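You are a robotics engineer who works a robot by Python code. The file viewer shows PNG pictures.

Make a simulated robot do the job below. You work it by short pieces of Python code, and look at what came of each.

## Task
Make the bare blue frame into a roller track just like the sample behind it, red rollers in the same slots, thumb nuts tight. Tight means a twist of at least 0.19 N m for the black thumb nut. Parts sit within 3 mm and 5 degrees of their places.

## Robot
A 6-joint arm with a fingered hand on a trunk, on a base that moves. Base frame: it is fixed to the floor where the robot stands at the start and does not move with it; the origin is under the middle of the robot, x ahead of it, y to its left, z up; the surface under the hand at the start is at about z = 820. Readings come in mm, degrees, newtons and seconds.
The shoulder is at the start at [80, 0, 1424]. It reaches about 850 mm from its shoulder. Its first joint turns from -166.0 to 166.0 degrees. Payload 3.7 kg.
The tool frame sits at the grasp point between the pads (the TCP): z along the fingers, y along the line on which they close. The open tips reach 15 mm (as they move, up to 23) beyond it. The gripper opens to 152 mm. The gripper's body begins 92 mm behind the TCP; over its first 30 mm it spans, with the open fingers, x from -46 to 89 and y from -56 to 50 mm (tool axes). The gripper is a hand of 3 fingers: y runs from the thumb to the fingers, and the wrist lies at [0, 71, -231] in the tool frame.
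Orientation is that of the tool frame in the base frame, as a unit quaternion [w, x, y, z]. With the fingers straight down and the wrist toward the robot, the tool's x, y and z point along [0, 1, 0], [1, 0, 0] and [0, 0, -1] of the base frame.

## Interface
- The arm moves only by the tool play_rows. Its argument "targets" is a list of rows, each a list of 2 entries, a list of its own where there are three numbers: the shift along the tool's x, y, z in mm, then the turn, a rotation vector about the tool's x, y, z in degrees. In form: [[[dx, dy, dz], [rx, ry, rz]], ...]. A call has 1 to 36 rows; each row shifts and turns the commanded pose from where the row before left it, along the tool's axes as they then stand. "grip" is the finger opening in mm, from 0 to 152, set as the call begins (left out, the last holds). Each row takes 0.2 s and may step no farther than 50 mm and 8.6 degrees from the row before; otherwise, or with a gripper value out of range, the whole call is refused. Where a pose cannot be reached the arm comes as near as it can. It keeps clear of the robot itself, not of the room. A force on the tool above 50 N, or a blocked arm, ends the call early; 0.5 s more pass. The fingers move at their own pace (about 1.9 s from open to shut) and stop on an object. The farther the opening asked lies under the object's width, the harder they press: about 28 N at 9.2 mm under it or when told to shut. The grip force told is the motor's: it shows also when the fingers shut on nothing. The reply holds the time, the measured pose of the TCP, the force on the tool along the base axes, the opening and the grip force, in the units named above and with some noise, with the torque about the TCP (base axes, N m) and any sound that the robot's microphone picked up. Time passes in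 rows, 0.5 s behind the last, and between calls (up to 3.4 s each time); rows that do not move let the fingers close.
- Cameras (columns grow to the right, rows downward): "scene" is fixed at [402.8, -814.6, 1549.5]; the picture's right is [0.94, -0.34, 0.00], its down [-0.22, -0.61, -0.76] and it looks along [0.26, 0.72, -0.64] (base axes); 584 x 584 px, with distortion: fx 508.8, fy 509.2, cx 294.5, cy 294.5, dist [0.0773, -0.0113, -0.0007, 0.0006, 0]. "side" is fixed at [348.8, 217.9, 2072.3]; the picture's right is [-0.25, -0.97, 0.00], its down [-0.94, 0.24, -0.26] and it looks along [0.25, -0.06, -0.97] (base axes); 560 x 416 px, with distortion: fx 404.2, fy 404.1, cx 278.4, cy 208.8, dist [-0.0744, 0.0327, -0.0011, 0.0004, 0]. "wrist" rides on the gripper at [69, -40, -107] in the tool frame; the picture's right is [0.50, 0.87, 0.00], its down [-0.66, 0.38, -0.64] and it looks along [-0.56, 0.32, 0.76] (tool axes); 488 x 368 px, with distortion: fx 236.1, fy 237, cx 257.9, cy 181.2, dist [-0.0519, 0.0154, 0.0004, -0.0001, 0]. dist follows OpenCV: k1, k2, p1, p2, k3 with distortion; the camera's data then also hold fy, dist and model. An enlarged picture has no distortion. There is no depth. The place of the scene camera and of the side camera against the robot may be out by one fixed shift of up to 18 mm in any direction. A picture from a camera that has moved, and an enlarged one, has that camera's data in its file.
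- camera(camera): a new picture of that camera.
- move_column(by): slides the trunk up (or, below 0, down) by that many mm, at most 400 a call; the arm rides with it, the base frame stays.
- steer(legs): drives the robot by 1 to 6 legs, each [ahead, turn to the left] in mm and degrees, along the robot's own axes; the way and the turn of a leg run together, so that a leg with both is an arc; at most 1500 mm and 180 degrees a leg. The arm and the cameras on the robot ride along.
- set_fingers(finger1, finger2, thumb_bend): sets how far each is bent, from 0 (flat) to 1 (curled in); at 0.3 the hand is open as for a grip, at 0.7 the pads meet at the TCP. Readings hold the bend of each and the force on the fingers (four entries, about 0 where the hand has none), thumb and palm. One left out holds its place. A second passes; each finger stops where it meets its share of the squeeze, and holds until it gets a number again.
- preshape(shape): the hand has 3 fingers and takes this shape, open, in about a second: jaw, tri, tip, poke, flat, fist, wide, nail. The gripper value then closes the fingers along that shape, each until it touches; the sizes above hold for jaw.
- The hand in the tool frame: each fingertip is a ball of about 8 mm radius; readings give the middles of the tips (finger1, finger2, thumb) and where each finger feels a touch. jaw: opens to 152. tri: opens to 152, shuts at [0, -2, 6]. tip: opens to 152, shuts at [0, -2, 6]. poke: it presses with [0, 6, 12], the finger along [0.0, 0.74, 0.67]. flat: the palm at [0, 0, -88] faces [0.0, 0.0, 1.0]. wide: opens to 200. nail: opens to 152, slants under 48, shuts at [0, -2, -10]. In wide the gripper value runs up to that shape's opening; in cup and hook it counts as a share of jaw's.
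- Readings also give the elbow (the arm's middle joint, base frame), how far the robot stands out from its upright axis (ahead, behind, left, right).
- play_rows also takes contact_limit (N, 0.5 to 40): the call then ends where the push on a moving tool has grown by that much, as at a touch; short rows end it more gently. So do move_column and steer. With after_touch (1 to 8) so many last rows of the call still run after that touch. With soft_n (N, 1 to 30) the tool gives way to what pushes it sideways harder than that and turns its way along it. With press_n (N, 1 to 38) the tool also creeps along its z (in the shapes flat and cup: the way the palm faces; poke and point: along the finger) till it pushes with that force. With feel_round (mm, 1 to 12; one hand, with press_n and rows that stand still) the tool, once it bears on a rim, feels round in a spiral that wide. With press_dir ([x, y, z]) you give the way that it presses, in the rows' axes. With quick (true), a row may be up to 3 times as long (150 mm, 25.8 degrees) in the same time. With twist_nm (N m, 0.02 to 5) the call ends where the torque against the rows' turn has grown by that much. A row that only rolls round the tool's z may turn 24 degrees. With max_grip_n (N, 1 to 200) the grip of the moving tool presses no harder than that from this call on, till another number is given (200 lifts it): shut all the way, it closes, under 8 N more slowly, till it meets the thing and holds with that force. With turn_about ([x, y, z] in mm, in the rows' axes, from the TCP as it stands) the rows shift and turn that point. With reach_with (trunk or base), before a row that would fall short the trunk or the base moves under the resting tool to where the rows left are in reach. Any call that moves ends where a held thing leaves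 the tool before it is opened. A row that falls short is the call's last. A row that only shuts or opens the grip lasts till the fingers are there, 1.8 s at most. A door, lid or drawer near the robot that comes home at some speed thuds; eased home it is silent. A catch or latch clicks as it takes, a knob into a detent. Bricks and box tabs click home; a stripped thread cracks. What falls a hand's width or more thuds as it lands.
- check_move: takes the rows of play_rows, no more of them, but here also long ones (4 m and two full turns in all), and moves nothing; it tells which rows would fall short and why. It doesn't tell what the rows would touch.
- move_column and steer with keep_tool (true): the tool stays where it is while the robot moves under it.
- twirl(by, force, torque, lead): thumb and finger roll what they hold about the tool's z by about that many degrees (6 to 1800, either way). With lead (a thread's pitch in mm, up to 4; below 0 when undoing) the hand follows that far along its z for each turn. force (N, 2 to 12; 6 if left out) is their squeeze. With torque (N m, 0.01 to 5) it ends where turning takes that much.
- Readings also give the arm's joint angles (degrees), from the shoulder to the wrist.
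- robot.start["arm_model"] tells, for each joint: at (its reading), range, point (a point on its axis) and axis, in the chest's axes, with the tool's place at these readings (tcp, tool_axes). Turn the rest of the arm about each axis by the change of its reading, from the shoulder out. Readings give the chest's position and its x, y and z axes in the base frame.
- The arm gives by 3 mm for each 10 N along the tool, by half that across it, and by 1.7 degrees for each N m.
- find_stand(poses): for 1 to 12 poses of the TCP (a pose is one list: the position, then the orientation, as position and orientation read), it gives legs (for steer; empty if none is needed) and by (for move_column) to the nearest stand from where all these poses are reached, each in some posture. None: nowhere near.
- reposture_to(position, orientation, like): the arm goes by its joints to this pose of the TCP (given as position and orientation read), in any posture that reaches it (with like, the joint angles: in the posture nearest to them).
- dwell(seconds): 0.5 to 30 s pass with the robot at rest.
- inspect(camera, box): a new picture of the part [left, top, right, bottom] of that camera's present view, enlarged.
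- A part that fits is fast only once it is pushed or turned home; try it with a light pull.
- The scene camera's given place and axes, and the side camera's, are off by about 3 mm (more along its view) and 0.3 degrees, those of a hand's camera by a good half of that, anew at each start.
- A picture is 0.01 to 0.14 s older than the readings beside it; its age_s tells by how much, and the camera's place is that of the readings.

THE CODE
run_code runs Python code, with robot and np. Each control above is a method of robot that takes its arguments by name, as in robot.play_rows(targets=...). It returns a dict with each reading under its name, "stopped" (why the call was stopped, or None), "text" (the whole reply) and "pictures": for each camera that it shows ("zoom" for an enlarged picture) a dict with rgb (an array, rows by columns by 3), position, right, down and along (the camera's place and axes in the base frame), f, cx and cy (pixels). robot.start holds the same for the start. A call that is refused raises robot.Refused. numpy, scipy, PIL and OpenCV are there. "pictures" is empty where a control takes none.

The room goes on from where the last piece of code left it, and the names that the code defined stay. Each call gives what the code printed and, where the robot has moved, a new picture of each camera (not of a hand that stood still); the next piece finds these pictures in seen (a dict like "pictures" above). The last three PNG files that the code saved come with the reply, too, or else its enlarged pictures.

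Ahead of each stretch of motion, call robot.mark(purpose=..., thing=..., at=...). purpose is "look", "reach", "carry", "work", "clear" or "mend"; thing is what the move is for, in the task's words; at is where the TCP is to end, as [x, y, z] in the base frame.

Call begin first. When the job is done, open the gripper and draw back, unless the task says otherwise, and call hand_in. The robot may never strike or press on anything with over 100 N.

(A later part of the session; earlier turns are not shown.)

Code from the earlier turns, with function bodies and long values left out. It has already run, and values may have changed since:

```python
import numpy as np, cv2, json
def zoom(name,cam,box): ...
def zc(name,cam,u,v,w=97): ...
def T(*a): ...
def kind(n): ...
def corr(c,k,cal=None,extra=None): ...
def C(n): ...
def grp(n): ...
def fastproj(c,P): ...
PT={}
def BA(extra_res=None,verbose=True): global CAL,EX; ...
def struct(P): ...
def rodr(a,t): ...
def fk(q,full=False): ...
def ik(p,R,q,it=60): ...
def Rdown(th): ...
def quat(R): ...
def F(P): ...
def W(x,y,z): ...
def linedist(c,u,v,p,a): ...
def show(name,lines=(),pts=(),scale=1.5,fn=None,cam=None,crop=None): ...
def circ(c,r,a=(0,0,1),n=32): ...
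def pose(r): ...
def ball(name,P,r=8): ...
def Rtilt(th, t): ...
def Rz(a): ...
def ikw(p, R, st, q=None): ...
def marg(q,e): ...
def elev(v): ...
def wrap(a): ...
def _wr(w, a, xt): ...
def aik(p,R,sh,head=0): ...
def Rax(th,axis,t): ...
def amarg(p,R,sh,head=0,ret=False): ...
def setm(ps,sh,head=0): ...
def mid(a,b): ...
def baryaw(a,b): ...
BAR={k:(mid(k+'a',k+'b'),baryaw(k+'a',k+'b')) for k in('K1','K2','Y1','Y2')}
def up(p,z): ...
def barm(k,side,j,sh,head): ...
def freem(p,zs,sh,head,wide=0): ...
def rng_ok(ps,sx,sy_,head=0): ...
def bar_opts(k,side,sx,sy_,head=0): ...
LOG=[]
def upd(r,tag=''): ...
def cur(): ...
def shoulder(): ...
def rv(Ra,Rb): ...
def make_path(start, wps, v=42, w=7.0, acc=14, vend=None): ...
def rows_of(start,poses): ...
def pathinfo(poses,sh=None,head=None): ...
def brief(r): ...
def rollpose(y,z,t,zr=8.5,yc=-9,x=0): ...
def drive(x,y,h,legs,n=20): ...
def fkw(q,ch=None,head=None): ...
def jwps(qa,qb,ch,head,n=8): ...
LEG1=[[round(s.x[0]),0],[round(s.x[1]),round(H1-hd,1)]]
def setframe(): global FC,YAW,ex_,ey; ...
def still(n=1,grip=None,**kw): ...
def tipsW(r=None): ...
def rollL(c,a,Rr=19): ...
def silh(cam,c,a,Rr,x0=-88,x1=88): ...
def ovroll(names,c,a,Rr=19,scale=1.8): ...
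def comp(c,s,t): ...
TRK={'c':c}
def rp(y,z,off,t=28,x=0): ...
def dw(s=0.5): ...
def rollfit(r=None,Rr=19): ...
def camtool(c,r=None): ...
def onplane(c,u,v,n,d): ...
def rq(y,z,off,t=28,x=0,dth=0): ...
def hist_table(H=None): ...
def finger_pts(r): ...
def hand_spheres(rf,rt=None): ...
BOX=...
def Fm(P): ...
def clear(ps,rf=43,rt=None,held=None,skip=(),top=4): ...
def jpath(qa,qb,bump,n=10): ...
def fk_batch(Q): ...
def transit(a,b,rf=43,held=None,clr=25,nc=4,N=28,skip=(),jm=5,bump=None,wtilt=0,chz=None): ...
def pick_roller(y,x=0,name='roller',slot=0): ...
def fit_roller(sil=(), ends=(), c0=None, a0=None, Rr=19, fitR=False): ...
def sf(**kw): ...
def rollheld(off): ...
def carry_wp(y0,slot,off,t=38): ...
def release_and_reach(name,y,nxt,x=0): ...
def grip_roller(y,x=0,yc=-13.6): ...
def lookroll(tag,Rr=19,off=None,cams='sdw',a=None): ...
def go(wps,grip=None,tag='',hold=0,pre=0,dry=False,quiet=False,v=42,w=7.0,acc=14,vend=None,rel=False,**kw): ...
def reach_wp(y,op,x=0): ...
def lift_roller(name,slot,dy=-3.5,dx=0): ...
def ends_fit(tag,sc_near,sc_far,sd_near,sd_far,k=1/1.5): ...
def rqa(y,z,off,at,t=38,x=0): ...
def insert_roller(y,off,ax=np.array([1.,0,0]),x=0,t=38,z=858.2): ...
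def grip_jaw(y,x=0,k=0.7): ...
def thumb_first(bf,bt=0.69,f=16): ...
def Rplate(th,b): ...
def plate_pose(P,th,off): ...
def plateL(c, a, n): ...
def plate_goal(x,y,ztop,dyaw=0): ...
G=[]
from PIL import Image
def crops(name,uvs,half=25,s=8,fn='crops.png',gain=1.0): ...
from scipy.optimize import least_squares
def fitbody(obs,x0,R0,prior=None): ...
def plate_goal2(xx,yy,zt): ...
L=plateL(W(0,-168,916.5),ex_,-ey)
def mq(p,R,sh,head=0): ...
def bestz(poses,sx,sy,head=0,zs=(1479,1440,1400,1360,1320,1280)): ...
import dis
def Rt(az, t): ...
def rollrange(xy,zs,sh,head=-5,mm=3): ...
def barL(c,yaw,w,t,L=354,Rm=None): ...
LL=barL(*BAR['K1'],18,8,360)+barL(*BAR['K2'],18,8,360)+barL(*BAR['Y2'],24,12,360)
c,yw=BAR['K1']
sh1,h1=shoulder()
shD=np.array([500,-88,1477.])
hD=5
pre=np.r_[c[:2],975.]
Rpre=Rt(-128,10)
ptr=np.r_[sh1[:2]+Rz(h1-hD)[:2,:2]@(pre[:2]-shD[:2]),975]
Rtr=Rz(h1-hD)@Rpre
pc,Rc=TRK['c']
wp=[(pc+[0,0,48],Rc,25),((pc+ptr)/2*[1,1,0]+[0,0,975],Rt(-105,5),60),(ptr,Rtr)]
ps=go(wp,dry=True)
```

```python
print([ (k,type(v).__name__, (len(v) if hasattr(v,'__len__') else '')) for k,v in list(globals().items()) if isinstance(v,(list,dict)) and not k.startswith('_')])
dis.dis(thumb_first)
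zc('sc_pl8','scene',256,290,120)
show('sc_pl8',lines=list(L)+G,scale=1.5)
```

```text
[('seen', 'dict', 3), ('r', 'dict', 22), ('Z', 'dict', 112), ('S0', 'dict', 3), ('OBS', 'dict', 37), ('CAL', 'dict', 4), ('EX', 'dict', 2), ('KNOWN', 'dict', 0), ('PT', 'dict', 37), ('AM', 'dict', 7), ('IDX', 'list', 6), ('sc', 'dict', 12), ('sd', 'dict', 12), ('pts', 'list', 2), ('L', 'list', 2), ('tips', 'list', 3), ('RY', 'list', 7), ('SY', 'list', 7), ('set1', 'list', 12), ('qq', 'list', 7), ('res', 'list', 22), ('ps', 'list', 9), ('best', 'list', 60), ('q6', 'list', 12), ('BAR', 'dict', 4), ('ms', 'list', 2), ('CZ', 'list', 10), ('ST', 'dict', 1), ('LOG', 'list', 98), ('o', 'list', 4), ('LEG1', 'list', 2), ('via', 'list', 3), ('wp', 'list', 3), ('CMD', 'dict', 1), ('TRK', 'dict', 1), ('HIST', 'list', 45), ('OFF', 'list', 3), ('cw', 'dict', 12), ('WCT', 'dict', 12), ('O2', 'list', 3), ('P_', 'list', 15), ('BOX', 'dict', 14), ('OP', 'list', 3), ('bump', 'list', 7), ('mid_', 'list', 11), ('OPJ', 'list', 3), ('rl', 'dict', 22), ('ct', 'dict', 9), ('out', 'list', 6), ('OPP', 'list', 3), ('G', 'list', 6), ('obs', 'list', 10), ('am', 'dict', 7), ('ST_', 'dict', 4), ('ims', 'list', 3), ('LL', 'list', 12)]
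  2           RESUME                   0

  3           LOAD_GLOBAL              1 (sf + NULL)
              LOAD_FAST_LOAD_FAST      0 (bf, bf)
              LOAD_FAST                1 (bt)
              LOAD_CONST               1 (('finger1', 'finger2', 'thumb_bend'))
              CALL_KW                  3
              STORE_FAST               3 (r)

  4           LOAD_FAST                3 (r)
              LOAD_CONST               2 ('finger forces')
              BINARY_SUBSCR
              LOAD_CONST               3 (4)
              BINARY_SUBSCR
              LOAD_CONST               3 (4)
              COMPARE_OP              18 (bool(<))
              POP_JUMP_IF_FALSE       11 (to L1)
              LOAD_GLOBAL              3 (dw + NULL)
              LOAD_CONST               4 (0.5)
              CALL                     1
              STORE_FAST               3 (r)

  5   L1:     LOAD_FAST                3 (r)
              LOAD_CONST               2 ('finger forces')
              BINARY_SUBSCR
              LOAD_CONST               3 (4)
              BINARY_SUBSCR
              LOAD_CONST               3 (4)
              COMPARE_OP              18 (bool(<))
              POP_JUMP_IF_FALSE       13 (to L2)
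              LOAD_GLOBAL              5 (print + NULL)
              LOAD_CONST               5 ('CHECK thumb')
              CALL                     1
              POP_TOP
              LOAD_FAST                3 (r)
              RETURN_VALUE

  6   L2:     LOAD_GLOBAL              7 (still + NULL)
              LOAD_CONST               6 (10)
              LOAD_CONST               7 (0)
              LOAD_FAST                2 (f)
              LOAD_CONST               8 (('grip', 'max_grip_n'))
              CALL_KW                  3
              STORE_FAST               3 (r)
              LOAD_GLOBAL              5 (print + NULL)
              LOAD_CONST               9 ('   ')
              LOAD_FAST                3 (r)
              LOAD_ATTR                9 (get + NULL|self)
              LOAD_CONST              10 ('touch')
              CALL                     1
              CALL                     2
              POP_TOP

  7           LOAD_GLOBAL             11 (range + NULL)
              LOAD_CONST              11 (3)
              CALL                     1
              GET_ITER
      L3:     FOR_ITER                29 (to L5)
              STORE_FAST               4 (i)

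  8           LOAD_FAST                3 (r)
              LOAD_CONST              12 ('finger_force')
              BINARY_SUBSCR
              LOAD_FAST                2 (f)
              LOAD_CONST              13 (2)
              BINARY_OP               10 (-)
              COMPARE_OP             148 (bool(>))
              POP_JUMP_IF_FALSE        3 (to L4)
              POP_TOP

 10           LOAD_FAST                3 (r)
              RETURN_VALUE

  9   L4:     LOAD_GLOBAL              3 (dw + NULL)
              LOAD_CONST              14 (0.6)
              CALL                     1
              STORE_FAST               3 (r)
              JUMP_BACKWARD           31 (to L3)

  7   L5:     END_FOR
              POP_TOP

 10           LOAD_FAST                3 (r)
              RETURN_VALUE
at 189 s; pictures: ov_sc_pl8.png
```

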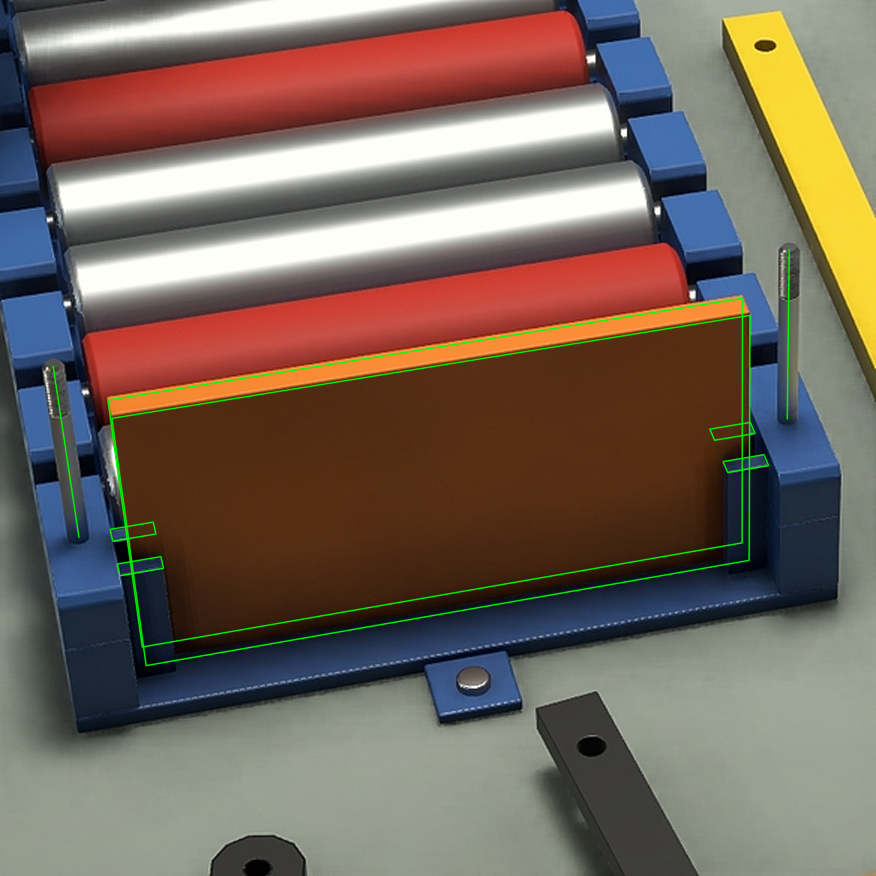

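```python
print(type(LOG[0]), LOG[0].keys() if isinstance(LOG[0],dict) else LOG[0])
for e in LOG:
    d=e if isinstance(e,dict) else [z for z in e if isinstance(z,dict)][0]
    ff=d.get('finger forces'); 
    print(d.get('time_s'),'z',d['position'][2],'F',d.get('ft_force'),'w',d.get('gripper_width'),'gf',d.get('finger_force'),'b',d.get('bend'),[ff[0],ff[1],ff[4]] if ff else None,d.get('fingertips'))
```

```text
[-24.9, 14.1, 6.2], [-0.1, -36.4, 9.0]]
80.1 z 861.4 F [-0.4, -3.0, 6.3] w 36.1 gf 0.0 b [0.64, 0.64, 0.53] [3.8, 4.7, 3.1] [[15.4, 9.4, 7.5], [-15.8, 8.9, 9.0], [0.0, -40.7, 6.3]]
80.7 z 861.3 F [-1.7, -5.6, 6.7] w 37.6 gf 16.5 b [0.68, 0.67, 0.52] [7.5, 9.7, 9.2] [[10.7, 7.0, 5.8], [-11.2, 6.0, 8.3], [0.1, -42.5, 5.9]]
81.8 z 867.4 F [-1.3, -2.8, -1.0] w 37.5 gf 15.6 b [0.71, 0.71, 0.52] [13.9, 16.1, 18.5] [[6.5, 3.5, 2.7], [-5.7, 3.9, 4.9], [-0.2, -43.9, 7.0]]
82.9 z 889.0 F [-0.1, -0.1, -1.7] w 38.2 gf 16.0 b [0.71, 0.71, 0.51] [13.0, 15.4, 19.0] [[6.3, 2.5, 2.9], [-5.7, 3.9, 4.9], [-0.2, -43.9, 7.0]]
87.6 z 899.5 F [0.0, 0.6, -2.2] w 38.2 gf 15.7 b [0.71, 0.71, 0.51] [0.0, 17.2, 18.8] [[6.3, 2.5, 2.9], [-6.1, 2.9, 4.6], [-0.2, -43.9, 7.0]]
89.0 z 876.8 F [0.0, 0.2, -1.8] w 38.2 gf 16.0 b [0.71, 0.71, 0.51] [0.0, 16.7, 19.0] [[6.3, 2.5, 2.9], [-6.1, 2.9, 4.6], [-0.1, -44.1, 6.2]]
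93.6 z 876.1 F [-0.1, 0.2, -0.4] w 80.4 gf 0.0 b [0.49, 0.49, 0.49] [0.0, 0.0, 0.0] [[41.7, 24.3, 5.5], [-42.2, 23.6, 6.1], [-0.4, -47.8, 6.2]]
95.0 z 856.3 F [-0.7, -0.1, -1.1] w 67.2 gf 0.1 b [0.52, 0.52, 0.52] [0.1, 0.0, 0.0] [[37.0, 21.3, 7.2], [-36.8, 20.6, 5.8], [-0.3, -42.1, 5.7]]
97.2 z 854.8 F [-2.4, -4.3, 1.7] w 46.3 gf 18.0 b [0.61, 0.61, 0.55] [5.3, 10.1, 11.5] [[22.7, 13.2, 5.5], [-22.4, 13.1, 6.6], [0.1, -35.6, 6.0]]
98.6 z 883.6 F [-0.2, 0.3, -1.9] w 45.9 gf 18.1 b [0.66, 0.66, 0.54] [8.2, 14.1, 23.3] [[16.3, 9.4, 1.1], [-15.8, 8.8, 4.3], [-0.3, -38.8, 6.3]]
103.1 z 895.6 F [0.0, -0.5, -2.1] w 45.6 gf 18.0 b [0.66, 0.66, 0.54] [7.7, 14.7, 23.8] [[16.3, 9.4, 1.1], [-15.0, 9.4, 3.8], [-0.2, -38.6, 6.3]]
104.5 z 870.8 F [-0.8, -1.6, -1.6] w 45.8 gf 17.8 b [0.67, 0.67, 0.54] [10.5, 13.1, 23.3] [[14.6, 8.2, 0.8], [-14.1, 7.8, 3.3], [-0.2, -38.6, 6.3]]
109.8 z 878.5 F [0.2, 0.1, 0.2] w 75.6 gf 0.0 b [0.5, 0.5, 0.5] [0.0, 0.0, 0.0] [[39.7, 22.7, 6.6], [-40.2, 23.2, 5.8], [-0.2, -46.1, 6.2]]
111.2 z 854.0 F [0.4, 0.5, 2.1] w 66.8 gf 0.0 b [0.53, 0.52, 0.52] [0.0, 0.0, 2.4] [[36.4, 20.4, 6.7], [-36.0, 21.0, 6.1], [0.1, -42.5, 6.5]]
113.2 z 854.1 F [3.0, -2.5, 2.9] w 48.6 gf 0.0 b [0.58, 0.56, 0.56] [4.1, 0.0, 0.8] [[25.7, 15.3, 7.8], [-30.8, 17.0, 5.7], [0.0, -37.0, 6.7]]
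113.8 z 854.4 F [2.4, -3.6, 3.4] w 46.6 gf 0.0 b [0.59, 0.56, 0.56] [5.3, 0.0, 1.1] [[24.8, 13.9, 9.0], [-30.8, 17.0, 5.7], [0.0, -37.0, 6.7]]
114.5 z 855.1 F [3.9, -4.5, 5.0] w 45.2 gf 0.1 b [0.59, 0.56, 0.55] [6.4, 0.1, 1.2] [[23.1, 12.8, 9.3], [-30.8, 17.0, 5.7], [0.0, -37.0, 6.7]]
115.0 z 855.3 F [2.8, -4.4, 4.2] w 42.8 gf 0.1 b [0.59, 0.56, 0.55] [7.5, 0.1, 1.8] [[22.1, 12.9, 10.8], [-30.8, 17.0, 5.7], [0.0, -37.0, 6.7]]
115.7 z 855.6 F [4.6, -7.4, 3.2] w 39.3 gf 18.2 b [0.6, 0.59, 0.55] [13.3, 0.2, 6.7] [[19.4, 11.8, 12.6], [-25.8, 15.4, 5.1], [-0.1, -37.1, 6.6]]
117.0 z 853.3 F [-0.2, -1.2, 1.4] w 43.7 gf 0.6 b [0.56, 0.57, 0.57] [0.9, 1.0, 0.1] [[27.3, 16.0, 12.6], [-29.1, 16.8, 6.2], [-0.2, -36.3, 7.4]]
118.1 z 859.6 F [-0.2, 0.0, 0.2] w 52.2 gf 0.1 b [0.54, 0.57, 0.53] [0.0, 0.0, 0.0] [[30.3, 17.6, 11.5], [-29.1, 16.8, 6.2], [0.3, -41.2, 7.1]]
119.3 z 859.6 F [-0.5, -0.6, 0.3] w 47.0 gf 0.4 b [0.58, 0.59, 0.53] [0.2, 0.1, 0.0] [[26.1, 15.6, 7.0], [-26.5, 13.9, 6.1], [0.3, -41.2, 7.1]]
120.4 z 859.4 F [0.8, 2.6, 2.3] w 41.5 gf 6.4 b [0.59, 0.59, 0.63] [3.1, 3.5, 7.2] [[26.6, 14.4, 4.8], [-26.5, 13.9, 6.1], [0.0, -35.1, 13.0]]
122.9 z 859.7 F [1.2, -2.2, 4.4] w 32.3 gf 11.1 b [0.58, 0.59, 0.59] [3.4, 8.2, 9.3] [[25.8, 15.3, 7.6], [-24.6, 14.6, 8.6], [-0.2, -35.2, 9.3]]
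123.5 z 859.3 F [-0.3, -2.4, 2.5] w 35.3 gf 16.0 b [0.61, 0.6, 0.59] [12.1, 15.6, 25.1] [[22.9, 13.2, 6.1], [-23.0, 13.5, 6.8], [-0.2, -35.2, 9.3]]
124.6 z 884.5 F [0.0, -0.2, -2.3] w 35.1 gf 15.8 b [0.61, 0.61, 0.59] [11.1, 13.2, 25.3] [[22.1, 12.9, 5.7], [-22.3, 12.9, 6.5], [-0.2, -35.2, 9.3]]
128.1 z 896.1 F [-0.4, -0.1, -2.5] w 35.1 gf 15.7 b [0.62, 0.62, 0.58] [11.2, 13.5, 26.0] [[20.7, 12.1, 4.8], [-20.5, 11.7, 7.2], [-0.4, -36.4, 8.5]]
129.5 z 884.2 F [0.1, 1.0, -1.7] w 35.8 gf 16.1 b [0.63, 0.63, 0.58] [11.1, 13.2, 26.9] [[20.5, 11.2, 5.7], [-19.4, 10.7, 5.8], [-0.4, -36.4, 8.5]]
130.6 z 872.0 F [-0.5, 0.9, 0.0] w 36.2 gf 16.1 b [0.63, 0.63, 0.58] [11.2, 15.1, 27.1] [[19.3, 10.9, 5.0], [-19.4, 10.7, 5.8], [-0.4, -36.4, 8.5]]
134.6 z 876.7 F [0.2, -0.1, 0.3] w 68.4 gf 0.0 b [0.52, 0.52, 0.52] [0.0, 0.0, 0.0] [[36.7, 20.0, 5.5], [-37.1, 20.4, 5.5], [0.0, -42.7, 5.4]]
136.0 z 857.4 F [0.1, 0.0, 0.6] w 68.4 gf 0.1 b [0.52, 0.52, 0.52] [0.0, 0.0, 0.0] [[36.7, 20.0, 5.5], [-37.1, 20.4, 5.5], [0.0, -42.7, 5.4]]
138.1 z 856.6 F [1.1, -2.9, 4.5] w 47.9 gf 0.1 b [0.58, 0.56, 0.56] [4.9, 0.0, 1.6] [[25.8, 15.1, 7.9], [-30.5, 17.3, 5.9], [0.3, -36.4, 6.7]]
138.7 z 857.0 F [2.5, -3.4, 3.2] w 45.3 gf 0.1 b [0.59, 0.56, 0.56] [6.3, 0.0, 2.0] [[24.3, 13.8, 8.6], [-30.5, 17.3, 5.9], [0.3, -36.4, 6.7]]
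139.3 z 857.4 F [1.6, -4.4, 4.3] w 42.9 gf 0.1 b [0.59, 0.56, 0.56] [8.6, 0.0, 2.6] [[22.2, 13.0, 11.3], [-30.5, 17.3, 5.9], [0.1, -37.1, 6.6]]
141.1 z 856.5 F [0.5, 0.7, -0.4] w 63.6 gf 0.2 b [0.53, 0.53, 0.53] [0.1, 0.1, 0.1] [[35.3, 20.3, 6.1], [-33.8, 20.1, 6.4], [0.1, -39.9, 6.2]]
142.3 z 856.3 F [0.0, 2.1, 3.0] w 42.1 gf 9.2 b [0.57, 0.57, 0.65] [4.8, 4.3, 9.7] [[28.8, 17.3, 6.5], [-28.9, 15.7, 5.7], [0.0, -31.7, 12.9]]
144.7 z 856.5 F [0.2, 0.7, 1.2] w 27.6 gf 16.4 b [0.58, 0.58, 0.64] [17.9, 16.7, 34.2] [[27.3, 16.2, 6.5], [-26.6, 16.0, 5.8], [0.4, -30.5, 12.1]]
146.1 z 883.2 F [-0.3, 0.4, -0.8] w 27.0 gf 15.4 b [0.58, 0.58, 0.64] [17.1, 16.3, 34.5] [[27.3, 16.2, 6.5], [-26.6, 16.0, 5.8], [0.4, -30.5, 12.1]]
149.3 z 893.9 F [0.6, 0.2, -1.9] w 26.8 gf 16.1 b [0.59, 0.59, 0.64] [17.2, 16.4, 34.9] [[25.6, 14.7, 5.8], [-25.7, 14.7, 5.4], [0.4, -32.0, 11.8]]
150.8 z 868.3 F [-1.4, -2.4, -0.8] w 26.5 gf 15.6 b [0.59, 0.59, 0.64] [18.3, 17.6, 35.0] [[25.6, 14.7, 5.8], [-25.7, 14.7, 5.4], [0.4, -32.0, 11.8]]
154.0 z 878.2 F [0.8, 0.1, 0.3] w 66.7 gf 0.0 b [0.53, 0.53, 0.52] [0.1, 0.1, 0.2] [[35.5, 21.3, 6.7], [-36.7, 21.0, 6.2], [-0.4, -41.1, 6.1]]
155.4 z 857.2 F [0.2, 0.4, 0.3] w 66.7 gf 0.1 b [0.53, 0.53, 0.52] [0.0, 0.0, 0.0] [[35.5, 21.3, 6.7], [-36.7, 21.0, 6.2], [-0.4, -41.1, 6.1]]
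156.6 z 857.2 F [0.5, 2.2, 2.8] w 42.9 gf 6.8 b [0.56, 0.56, 0.64] [3.5, 3.2, 6.4] [[28.9, 16.4, 7.5], [-29.0, 17.7, 6.8], [-0.2, -32.3, 12.6]]
158.8 z 857.3 F [0.6, 1.2, 0.6] w 30.0 gf 14.1 b [0.58, 0.59, 0.63] [14.8, 14.3, 29.5] [[25.9, 15.2, 6.7], [-26.0, 15.3, 5.7], [-0.1, -32.7, 11.2]]
159.9 z 884.0 F [0.2, 0.1, -3.1] w 29.8 gf 13.8 b [0.59, 0.59, 0.62] [14.6, 14.3, 29.9] [[24.9, 13.8, 5.8], [-25.5, 15.0, 6.1], [0.5, -33.1, 11.1]]
163.0 z 897.3 F [-0.7, -0.2, -1.1] w 29.7 gf 13.5 b [0.6, 0.6, 0.62] [14.6, 14.3, 30.3] [[23.6, 14.0, 6.1], [-25.1, 13.8, 6.3], [0.5, -33.1, 11.1]]
164.5 z 869.9 F [-0.4, -0.1, -2.0] w 29.8 gf 14.1 b [0.6, 0.6, 0.62] [14.7, 14.8, 30.3] [[23.6, 14.0, 6.1], [-24.8, 14.9, 5.8], [0.5, -33.1, 11.1]]
172.8 z 935.2 F [0.2, 0.3, 0.4] w 66.6 gf 0.0 b [0.53, 0.53, 0.53] [0.1, 0.1, 0.0] [[36.0, 20.7, 6.3], [-36.3, 21.2, 6.1], [0.0, -40.8, 5.1]]
174.5 z 905.3 F [-1.0, 0.0, 0.1] w 31.6 gf 0.0 b [0.62, 0.62, 0.62] [0.1, 0.0, 0.0] [[20.8, 12.0, 5.7], [-21.5, 11.9, 5.8], [0.0, -24.1, 5.8]]
176.6 z 903.7 F [-0.4, -0.4, 0.8] w 9.7 gf 14.3 b [0.7, 0.71, 0.66] [11.7, 7.8, 15.4] [[6.0, 3.5, 6.2], [-7.4, 4.5, 3.2], [-0.2, -15.7, 6.0]]
177.8 z 944.0 F [-0.7, -0.2, -1.2] w 9.9 gf 14.1 b [0.71, 0.71, 0.67] [12.5, 9.0, 16.5] [[6.0, 3.5, 6.2], [-7.0, 4.1, 2.3], [-0.2, -15.7, 6.0]]
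182.4 z 954.4 F [0.2, 0.4, -1.6] w 10.0 gf 14.3 b [0.71, 0.71, 0.67] [13.1, 9.2, 15.7] [[6.1, 2.4, 5.6], [-7.0, 4.1, 2.3], [-0.2, -15.7, 6.0]]
183.1 z 947.2 F [0.2, -0.9, -0.6] w 9.9 gf 13.9 b [0.71, 0.71, 0.67] [13.3, 9.1, 15.8] [[6.1, 2.4, 5.6], [-7.0, 4.1, 2.3], [-0.2, -15.7, 6.0]]
185.7 z 904.3 F [-0.2, 0.0, -1.0] w 9.2 gf 14.0 b [0.71, 0.71, 0.67] [14.7, 0.0, 15.7] [[6.1, 2.4, 5.6], [-6.3, 3.9, 2.8], [0.5, -15.7, 7.3]]
189.2 z 974.0 F [-0.4, -0.5, -0.4] w 48.2 gf 0.0 b [0.57, 0.58, 0.57] [0.0, 0.0, 0.0] [[27.3, 16.4, 5.9], [-27.1, 15.4, 6.1], [-0.1, -33.1, 5.6]]
at 189 s; pictures: none, as the robot has not moved
```

```python
def basepose():
    sh,h=shoulder(); return np.r_[sh[:2]-80*np.array([np.cos(np.radians(h)),np.sin(np.radians(h))]),h]
def solve_legs(b,goal,mk,x0):
    f=lambda x:(drive(*b,mk(x),n=30)[-1]-goal)*[1,1,3]
    s=least_squares(f,x0); return [[round(float(a),1),round(float(t),1)] for a,t in mk(s.x)],s.fun
goal=np.array([443,-118,-5.])
b=basepose(); print(b, LEG1)
legs,e=solve_legs(b,goal,lambda x:[[-120,-78],[80,-35],[x[0],0],[x[1],x[2]]],[160,380,90]); print(legs,e)
robot.mark(purpose='reach',thing='black bar',at=[595,-352,975])
r=robot.steer(legs=legs[:3]); upd(r); b=basepose(); print(r['stopped'],b,drive(322.9,348.4,17.8,legs[:3])[-1])
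if r['stopped'] is None:
    legs2,e=solve_legs(b,goal,lambda x:[[x[0]/2,x[1]],[x[0]/2,x[2]]],[386,45,45]); print(legs2,e)
    if abs(legs2[0][1]-legs2[1][1])<6: legs2=[[legs2[0][0]*2,legs2[0][1]+legs2[1][1]]]
    print(legs2,drive(*b,legs2)[-1])
    r=robot.steer(legs=legs2); upd(r); print(r['text'])
TRK['c']=cur(); print(basepose(),shoulder())
```

```text
[322.4  348.97  17.73] [[240, 0], [207, np.float64(-41.5)]]
[[-120.0, -78.0], [80.0, -35.0], [164.6, 0.0], [385.7, 90.3]] [-0. -0. -0.]
None [222.01 143.   -94.86] [221.3  147.65 -95.2 ]
[[189.9, 45.3], [189.9, 44.6]] [-0.  0.  0.]
[[379.8, 89.9]] [ 442.3  -118.74   -4.96]
time_s: 200.8
position: [579.1, -364.3, 973.2]
orientation: [0.036, 0.425, 0.901, 0.079]
ft_force: [-0.5, 0.1, 0.4]
moment: [0.02, -0.01, 0.02]
gripper_width: 48.2
finger_force: 0.0
shape: jaw
bend: [0.57, 0.58, 0.57]
finger forces: [0.1, 0.0, 0.0, 0.1, 0.1, 0.1]
fingertips: [[27.3, 16.4, 5.9], [-27.1, 15.4, 6.1], [-0.1, -33.1, 5.6]]
joint angles: [61.3, -10.6, 0.0, 125.6, -29.3, -103.0, -118.1]
elbow: [508.6, -113.4, 1132.5]
trunk travel left (down, up): [-836.0, 4.0]
robot x, y, heading: [442.5, -129.4, -7.4]
stands out: [268.0, 268.0, 304.0, 304.0]
chest position: [443.1, -128.4, 1476.2]
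chest axes: [[0.9917, -0.1285, -0.0004], [0.1285, 0.9917, 0.0], [0.0004, 0.0, 1.0]]
cut short: leg 1
[ 443.   -128.39   -7.38] (array([ 522.34, -138.67, 1476.17]), np.float64(-7.382991658273883))
at 201 s; pictures: scene, wrist, side
```

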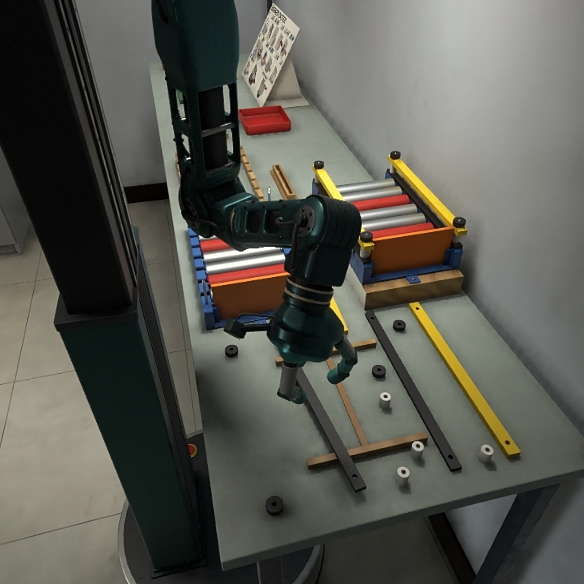

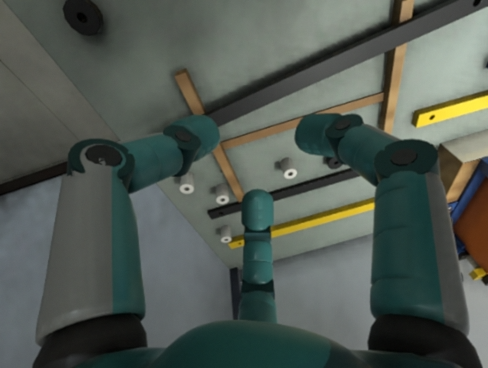

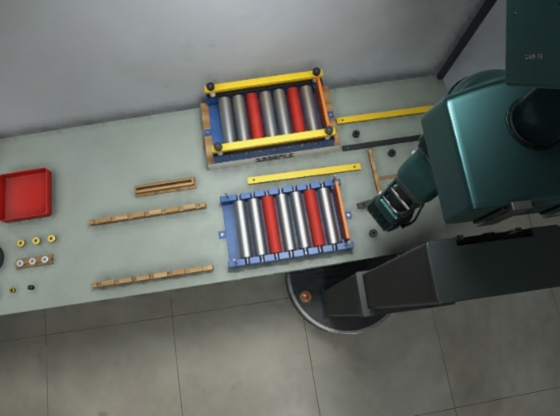

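```python
print({k:v for k,v in r.items() if k not in ('pictures','text')})
zc('sd_b1','side',370,270,150)
zc('sc_b1','scene',220,500,170)
zc('sc_pl9','scene',256,290,120)
show('sc_pl9',lines=list(L)+G,scale=1.2)
Image.fromarray(np.array(C('sd_b1')['rgb'])).resize((1120,832)).save('a.png'); Image.fromarray(np.array(C('sc_b1')['rgb'])).resize((900,900)).save('b.png')
```

```text
{'stopped': None, 'time_s': 200.8, 'position': [579.1, -364.3, 973.2], 'orientation': [0.036, 0.425, 0.901, 0.079], 'ft_force': [-0.5, 0.1, 0.4], 'moment': [0.02, -0.01, 0.02], 'gripper_width': 48.2, 'finger_force': 0.0, 'shape': 'jaw', 'bend': [0.57, 0.58, 0.57], 'finger forces': [0.1, 0.0, 0.0, 0.1, 0.1, 0.1], 'fingertips': [[27.3, 16.4, 5.9], [-27.1, 15.4, 6.1], [-0.1, -33.1, 5.6]], 'joint angles': [61.3, -10.6, 0.0, 125.6, -29.3, -103.0, -118.1], 'elbow': [508.6, -113.4, 1132.5], 'trunk travel left (down, up)': [-836.0, 4.0], 'robot x, y, heading': [442.5, -129.4, -7.4], 'stands out': [268.0, 268.0, 304.0, 304.0], 'chest position': [443.1, -128.4, 1476.2], 'chest axes': [[0.9917, -0.1285, -0.0004], [0.1285, 0.9917, 0.0], [0.0004, 0.0, 1.0]], 'cut short': 'leg 1'}
at 201 s; pictures: ov_sc_pl9.png, a.png, b.png
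```

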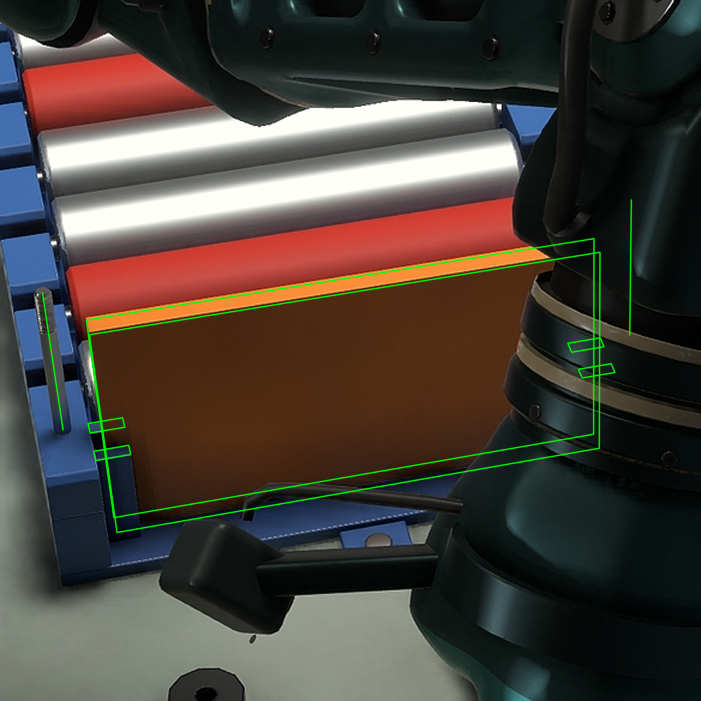

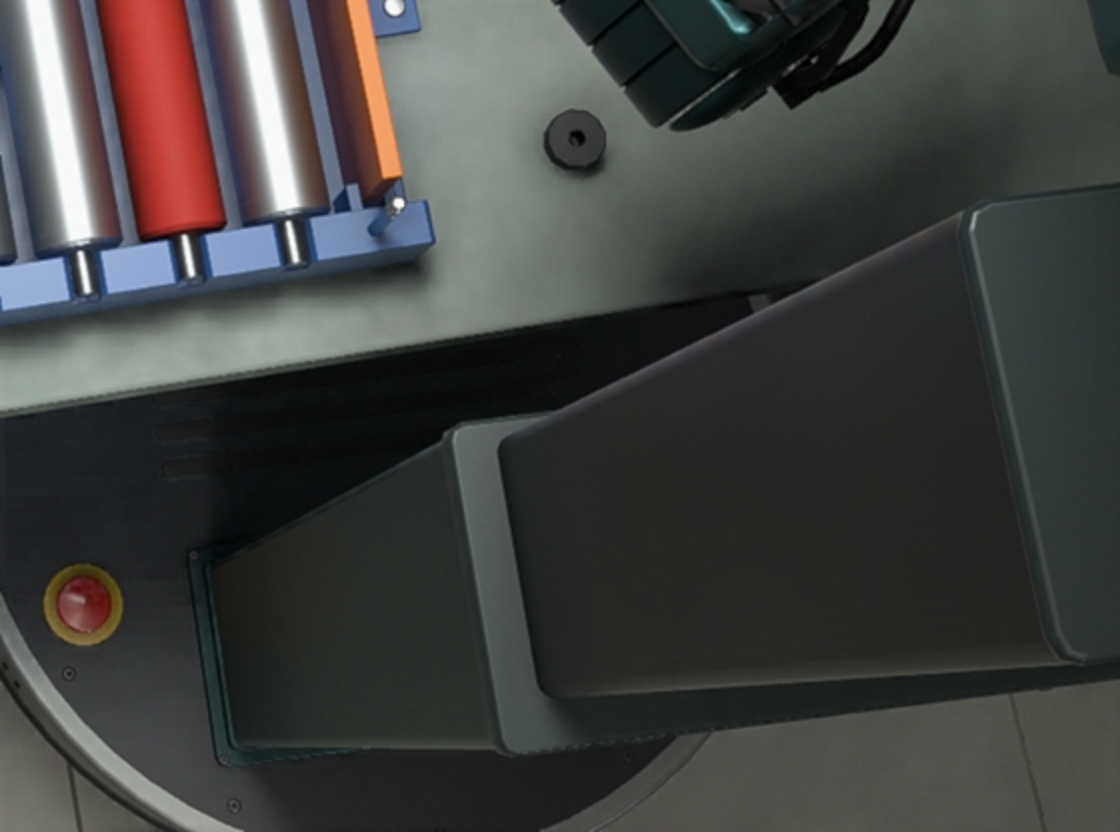

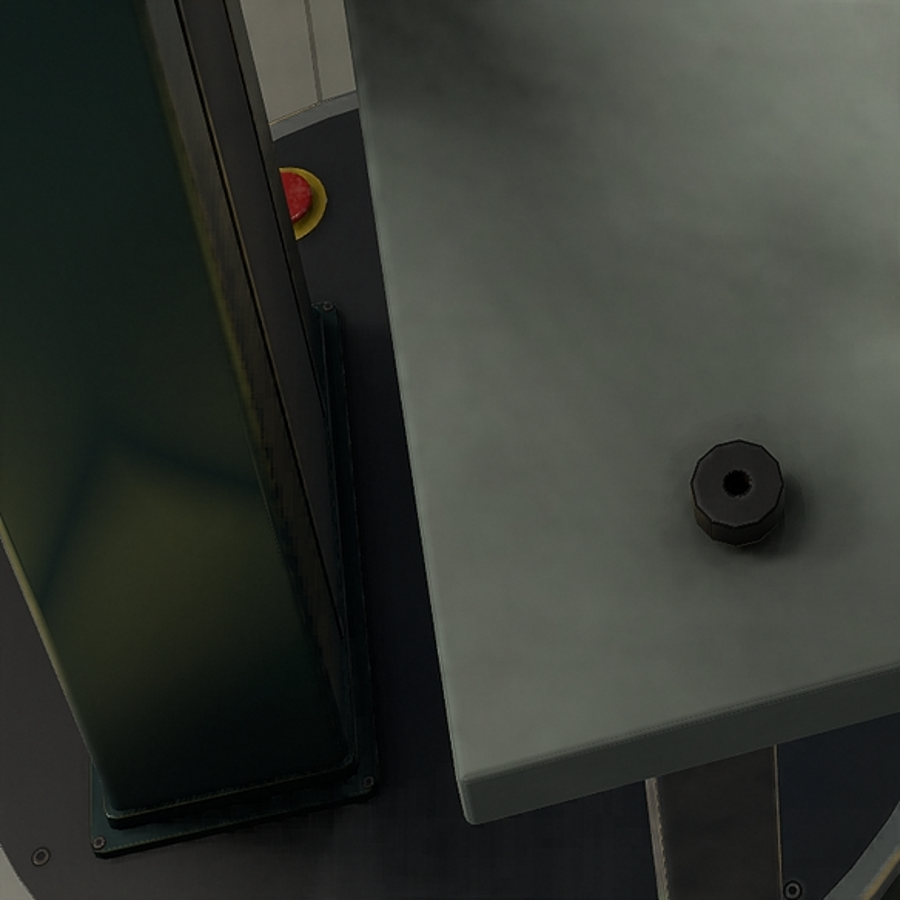

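```python
c,yw=BAR['K1']
Rg=Rdown(yw+180); pg=c+6*Rg[:,1]; pg[2]=847.8
print(pg,mq(pg,Rg,*shoulder()),mq(pg+[0,0,20],Rg,*shoulder())[0])
wp=[(pg+[-6,-14,62],Rt(-160,6),30),(pg+[0,0,22],Rt(yw+180+2,2),10),(pg,Rg)]
ps=go(wp,dry=True,acc=10)
for p_,R_ in ps: print(np.round(p_,1),round(mq(p_,R_,*shoulder())[0],1))
```

```text
[ 613.91 -298.68  847.8 ] (np.float64(2.645233217908242), array([  36.73,  -11.23,    0.  ,   96.58,  -30.19, -112.35,  -51.24])) -1.0817693801723607
n=10 margin 1.3 at row 7 q=[  38.  -13.    0.  103.  -31. -114.  -57.] maxstep 12
every row is in reach
fingertips at the last pose, as now bent (base frame): [[629.0, -270.0, 842.0], [631.0, -325.0, 842.0], [581.0, -300.0, 842.0]]
[ 581.  -360.9  969. ] 12.1
[ 584.9 -353.8  960.4] 11.8
[ 590.9 -343.2  947.2] 10.9
[ 598.9 -328.9  929.7] 9.1
[ 606.7 -314.6  910.2] 6.5
[ 610.3 -307.   893.7] 4.1
[ 612.3 -302.4  880.5] 2.3
[ 613.7 -299.2  869.5] 1.3
[ 613.9 -298.7  854.8] 2.1
[ 613.9 -298.7  847.8] 2.6
at 201 s; pictures: scene, wrist, side
```

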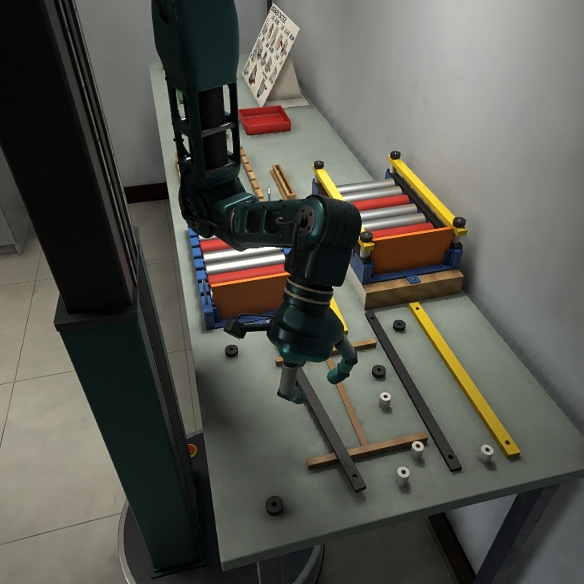

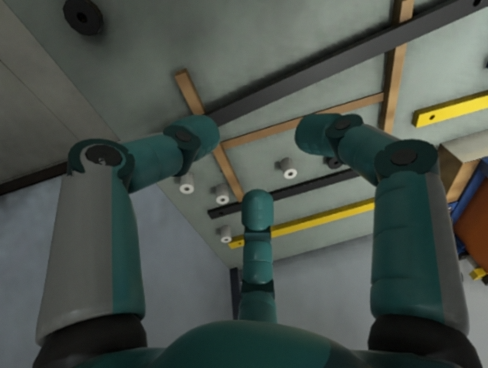

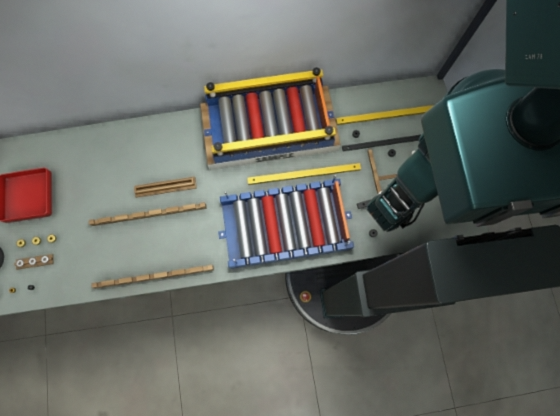

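```python
def barL(c,yaw,w,t,L=370,Rm=None):
    Rm=Rz(yaw) if Rm is None else Rm
    out=[]
    ys=np.linspace(-L/2,L/2,13)
    for z in (0,-t):
        out.append(np.array([c+Rm@np.array(q) for q in [(w/2,y,z) for y in ys]+[(-w/2,y,z) for y in ys[::-1]]+[(w/2,-L/2,z)]]))
    for s in (-165,165): out.append(np.array(circ(c+Rm@np.array([0,s,0]),4,Rm[:,2])))
    return out
LL=barL(*BAR['K1'],18,8)+barL(*BAR['K2'],18,8)+barL(*BAR['Y2'],21,12)+barL(*BAR['Y1'],21,12)
LL+=[np.array(circ(PT[k],15)) for k in ('N1','N2','N3','N4')]+[np.array(circ(PT[k],9)) for k in ('S1','S2','S3','S4')]
zoom('w_a1','wrist',[30,0,250,166]); zoom('w_a2','wrist',[160,120,380,286]); zoom('w_a3','wrist',[300,0,488,142])
for n in ('w_a1','w_a2','w_a3'): show(n,lines=LL,scale=2)
```

```text
at 201 s; pictures: ov_w_a1.png, ov_w_a2.png, ov_w_a3.png
```

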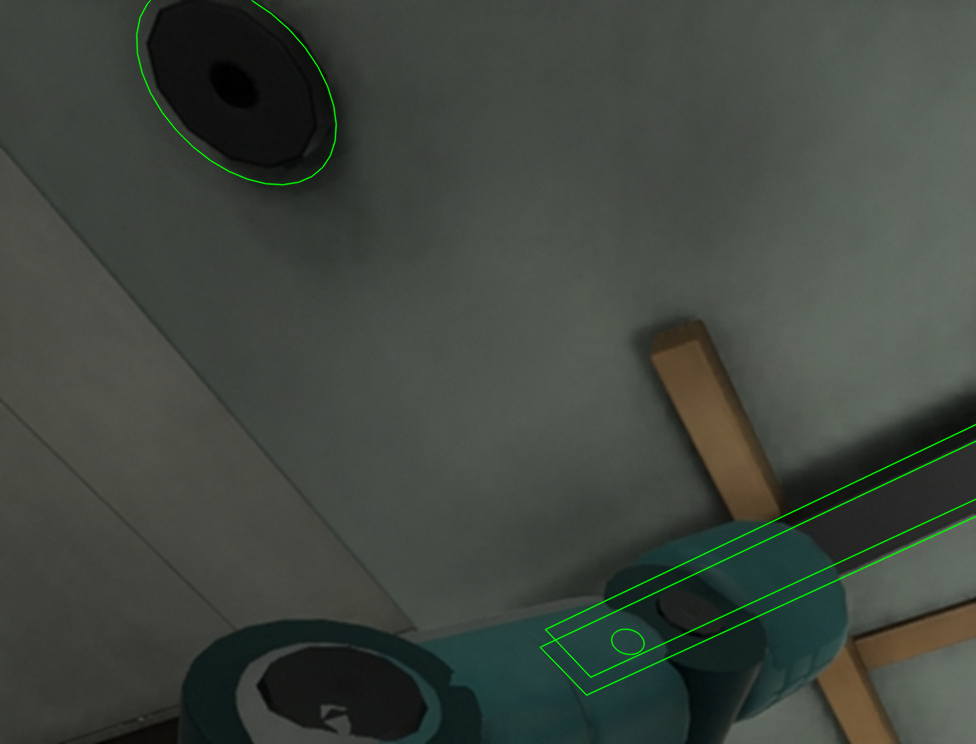

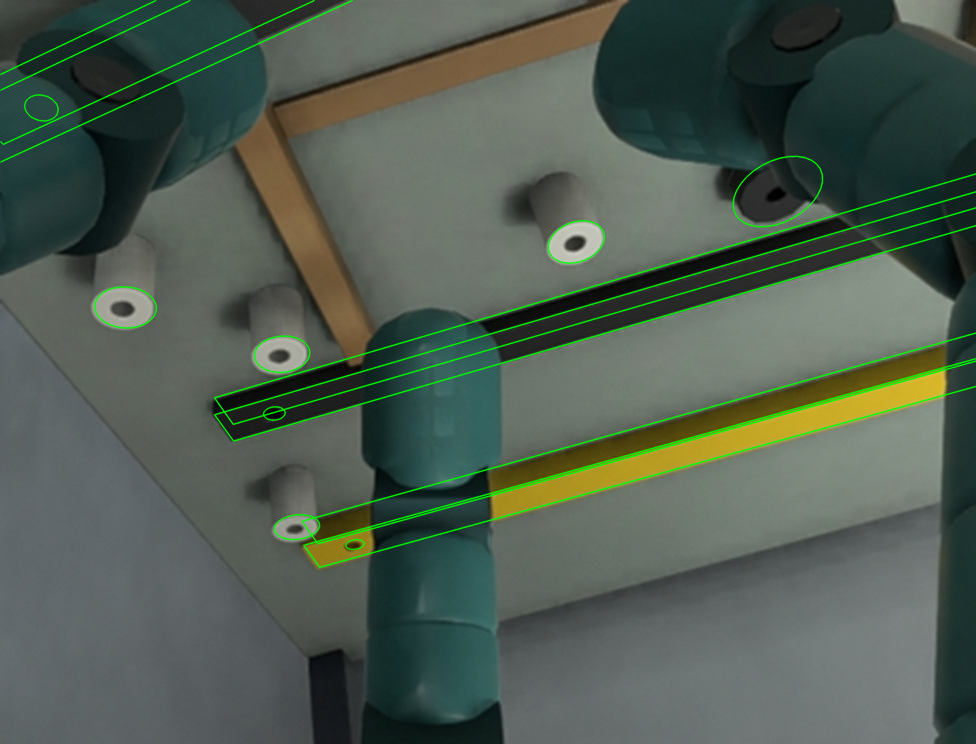

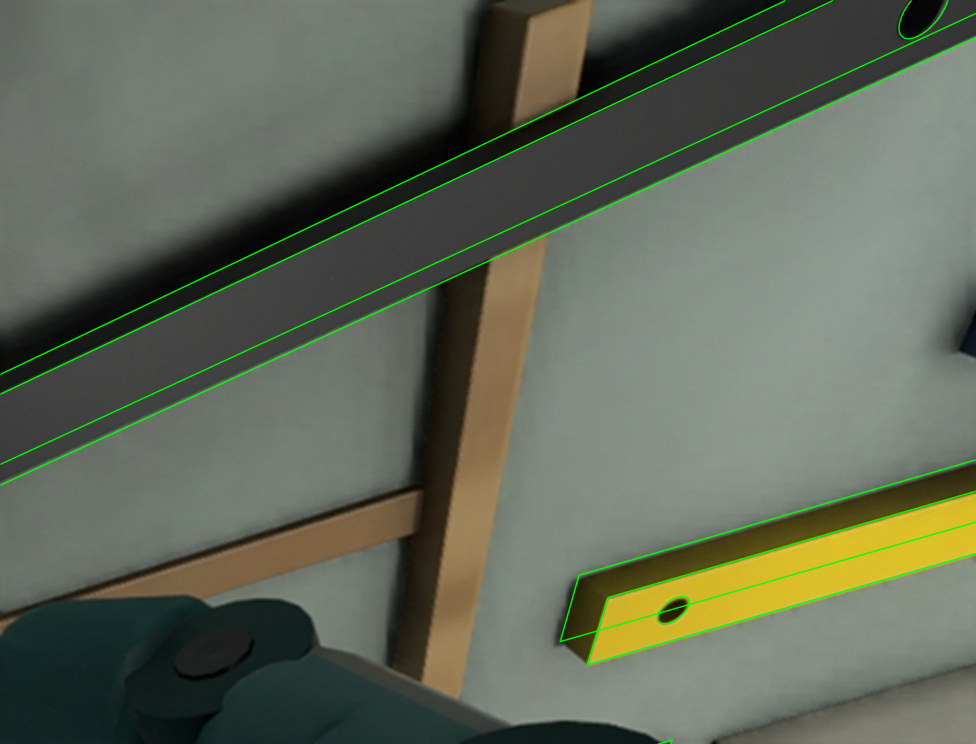

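```python
pg[2]=848.2
wp=[(pg+[-6,-14,62],Rt(-160,6),30),(pg+[0,0,22],Rt(yw+180+2,2),10),(pg,Rg)]
robot.mark(purpose='reach',thing='black bar',at=[round(float(v),1) for v in pg])
r=go(wp,acc=10,hold=1)
p,R=cur(); print('bar in tool',R.T@(c-p),[np.round(q,1) for q in tipsW()])
zoom('w_k1a','wrist',[150,90,370,256]); show('w_k1a',lines=LL,scale=2)
```

```text
t 203.3 stop None | p [ 613.3 -299.   850.5] F() [  49.44 -416.    850.5 ] thumb az -177.73 z [0.0043, -0.0042, -1.0] | force [0.6, 0.9, 0.2] M [0.0, -0.01, 0.03] | w 48.2 gf 0.0 [0.1, 0.1, 0.0, 0.0, 0.0, 0.1] tips [[27.3, 16.4, 5.9], [-27.1, 15.4, 6.1], [-0.1, -33.1, 5.6]] q [37.1, -11.3, 0.0, 97.1, -30.5, -112.3, -51.7] chest [442.4, -126.3, 1475.1]
   n 11 stop None err [-0.61 -0.32  2.3 ] rot err [-0.24 -0.25  0.04] | vs cmd [-0.61 -0.32  2.3 ]
bar in tool [ 0.33 -5.4   6.59] [array([ 628.6, -271.1,  844.6]), array([ 629.8, -325.5,  844.6]), array([ 580.3, -300.4,  844.8])]
at 203 s; pictures: scene, wrist, side, ov_w_k1a.png
```

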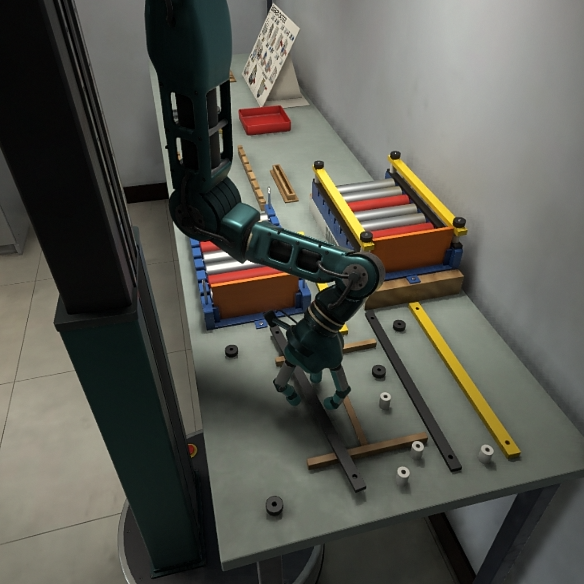

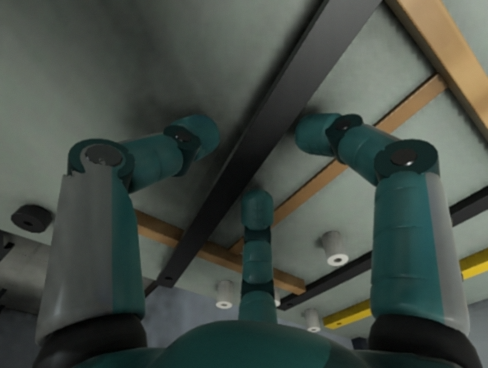

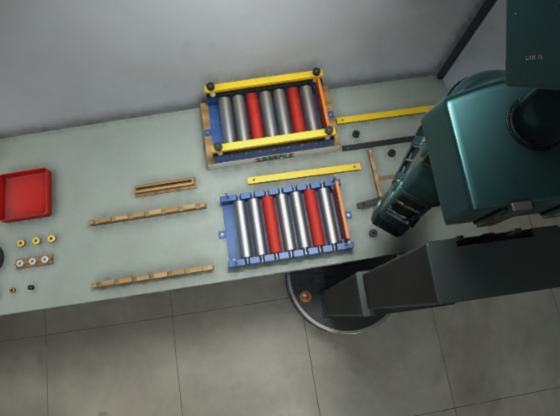

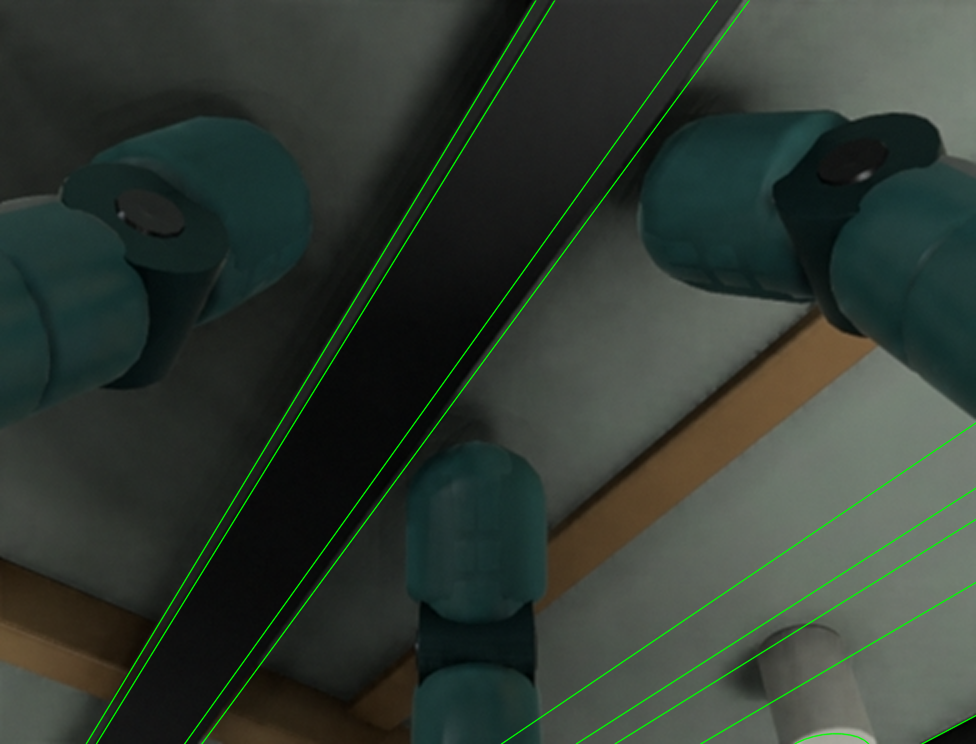

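```python
pc,Rc=TRK['c']
r=go([(pc+[0,0,-2.8],Rc)],v=6,acc=6)
p,R=cur()
if 845.5<p[2]<848.6:
    r=sf(finger1=0.62,finger2=0.62,thumb_bend=0.72); print(r.get('touch'))
    zoom('w_k1b','wrist',[150,90,370,256]); show('w_k1b',lines=LL,scale=2)
    zoom('w_k1c','wrist',[130,240,210,300]); show('w_k1c',lines=LL,scale=2)
    zc('sc_k1b','scene',315,400,100); show('sc_k1b',lines=LL,scale=1.5)
```

```text
t 203.8 stop None | p [ 614.  -299.6  846. ] F() [  50.2  -416.54  846.  ] thumb az -177.57 z [0.0029, -0.0028, -1.0] | force [0.3, 0.9, 0.3] M [0.0, 0.0, -0.01] | w 48.2 gf 0.0 [0.0, 0.0, 0.1, 0.0, 0.0, 0.1] tips [[27.3, 16.4, 5.9], [-27.1, 15.4, 6.1], [-0.1, -33.1, 5.6]] q [37.0, -11.0, 0.0, 96.1, -30.3, -111.7, -51.3] chest [442.6, -126.5, 1475.1]
   n 1 stop None err [ 0.09 -0.92  0.6 ] rot err [-0.16 -0.17  0.2 ] | vs cmd [ 0.09 -0.92  0.6 ]
t 205.1 stop None | p [ 613.7 -299.5  846.4] F() [  49.89 -416.47  846.4 ] thumb az -177.73 z [0.0043, -0.0042, -1.0] | force [-0.1, 1.2, 0.8] M [0.03, 0.05, -0.01] | w 22.2 gf 8.8 [4.3, 3.9, 0.0, 0.0, 8.7, 0.0] tips [[21.1, 11.4, 7.3], [-20.7, 12.3, 5.8], [0.4, -18.0, 9.8]] q [37.0, -11.1, 0.0, 96.2, -30.3, -111.8, -51.3] chest [442.5, -126.4, 1475.1]
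   touch [[20.6, 5.5, 7.7], [-21.3, 5.8, 5.2], [-0.4, -12.2, 9.5]] bend [0.61, 0.61, 0.68]
[[20.6, 5.5, 7.7], [-21.3, 5.8, 5.2], [-0.4, -12.2, 9.5]]
at 205 s; pictures: scene, wrist, side, ov_w_k1b.png, ov_w_k1c.png, ov_sc_k1b.png
```

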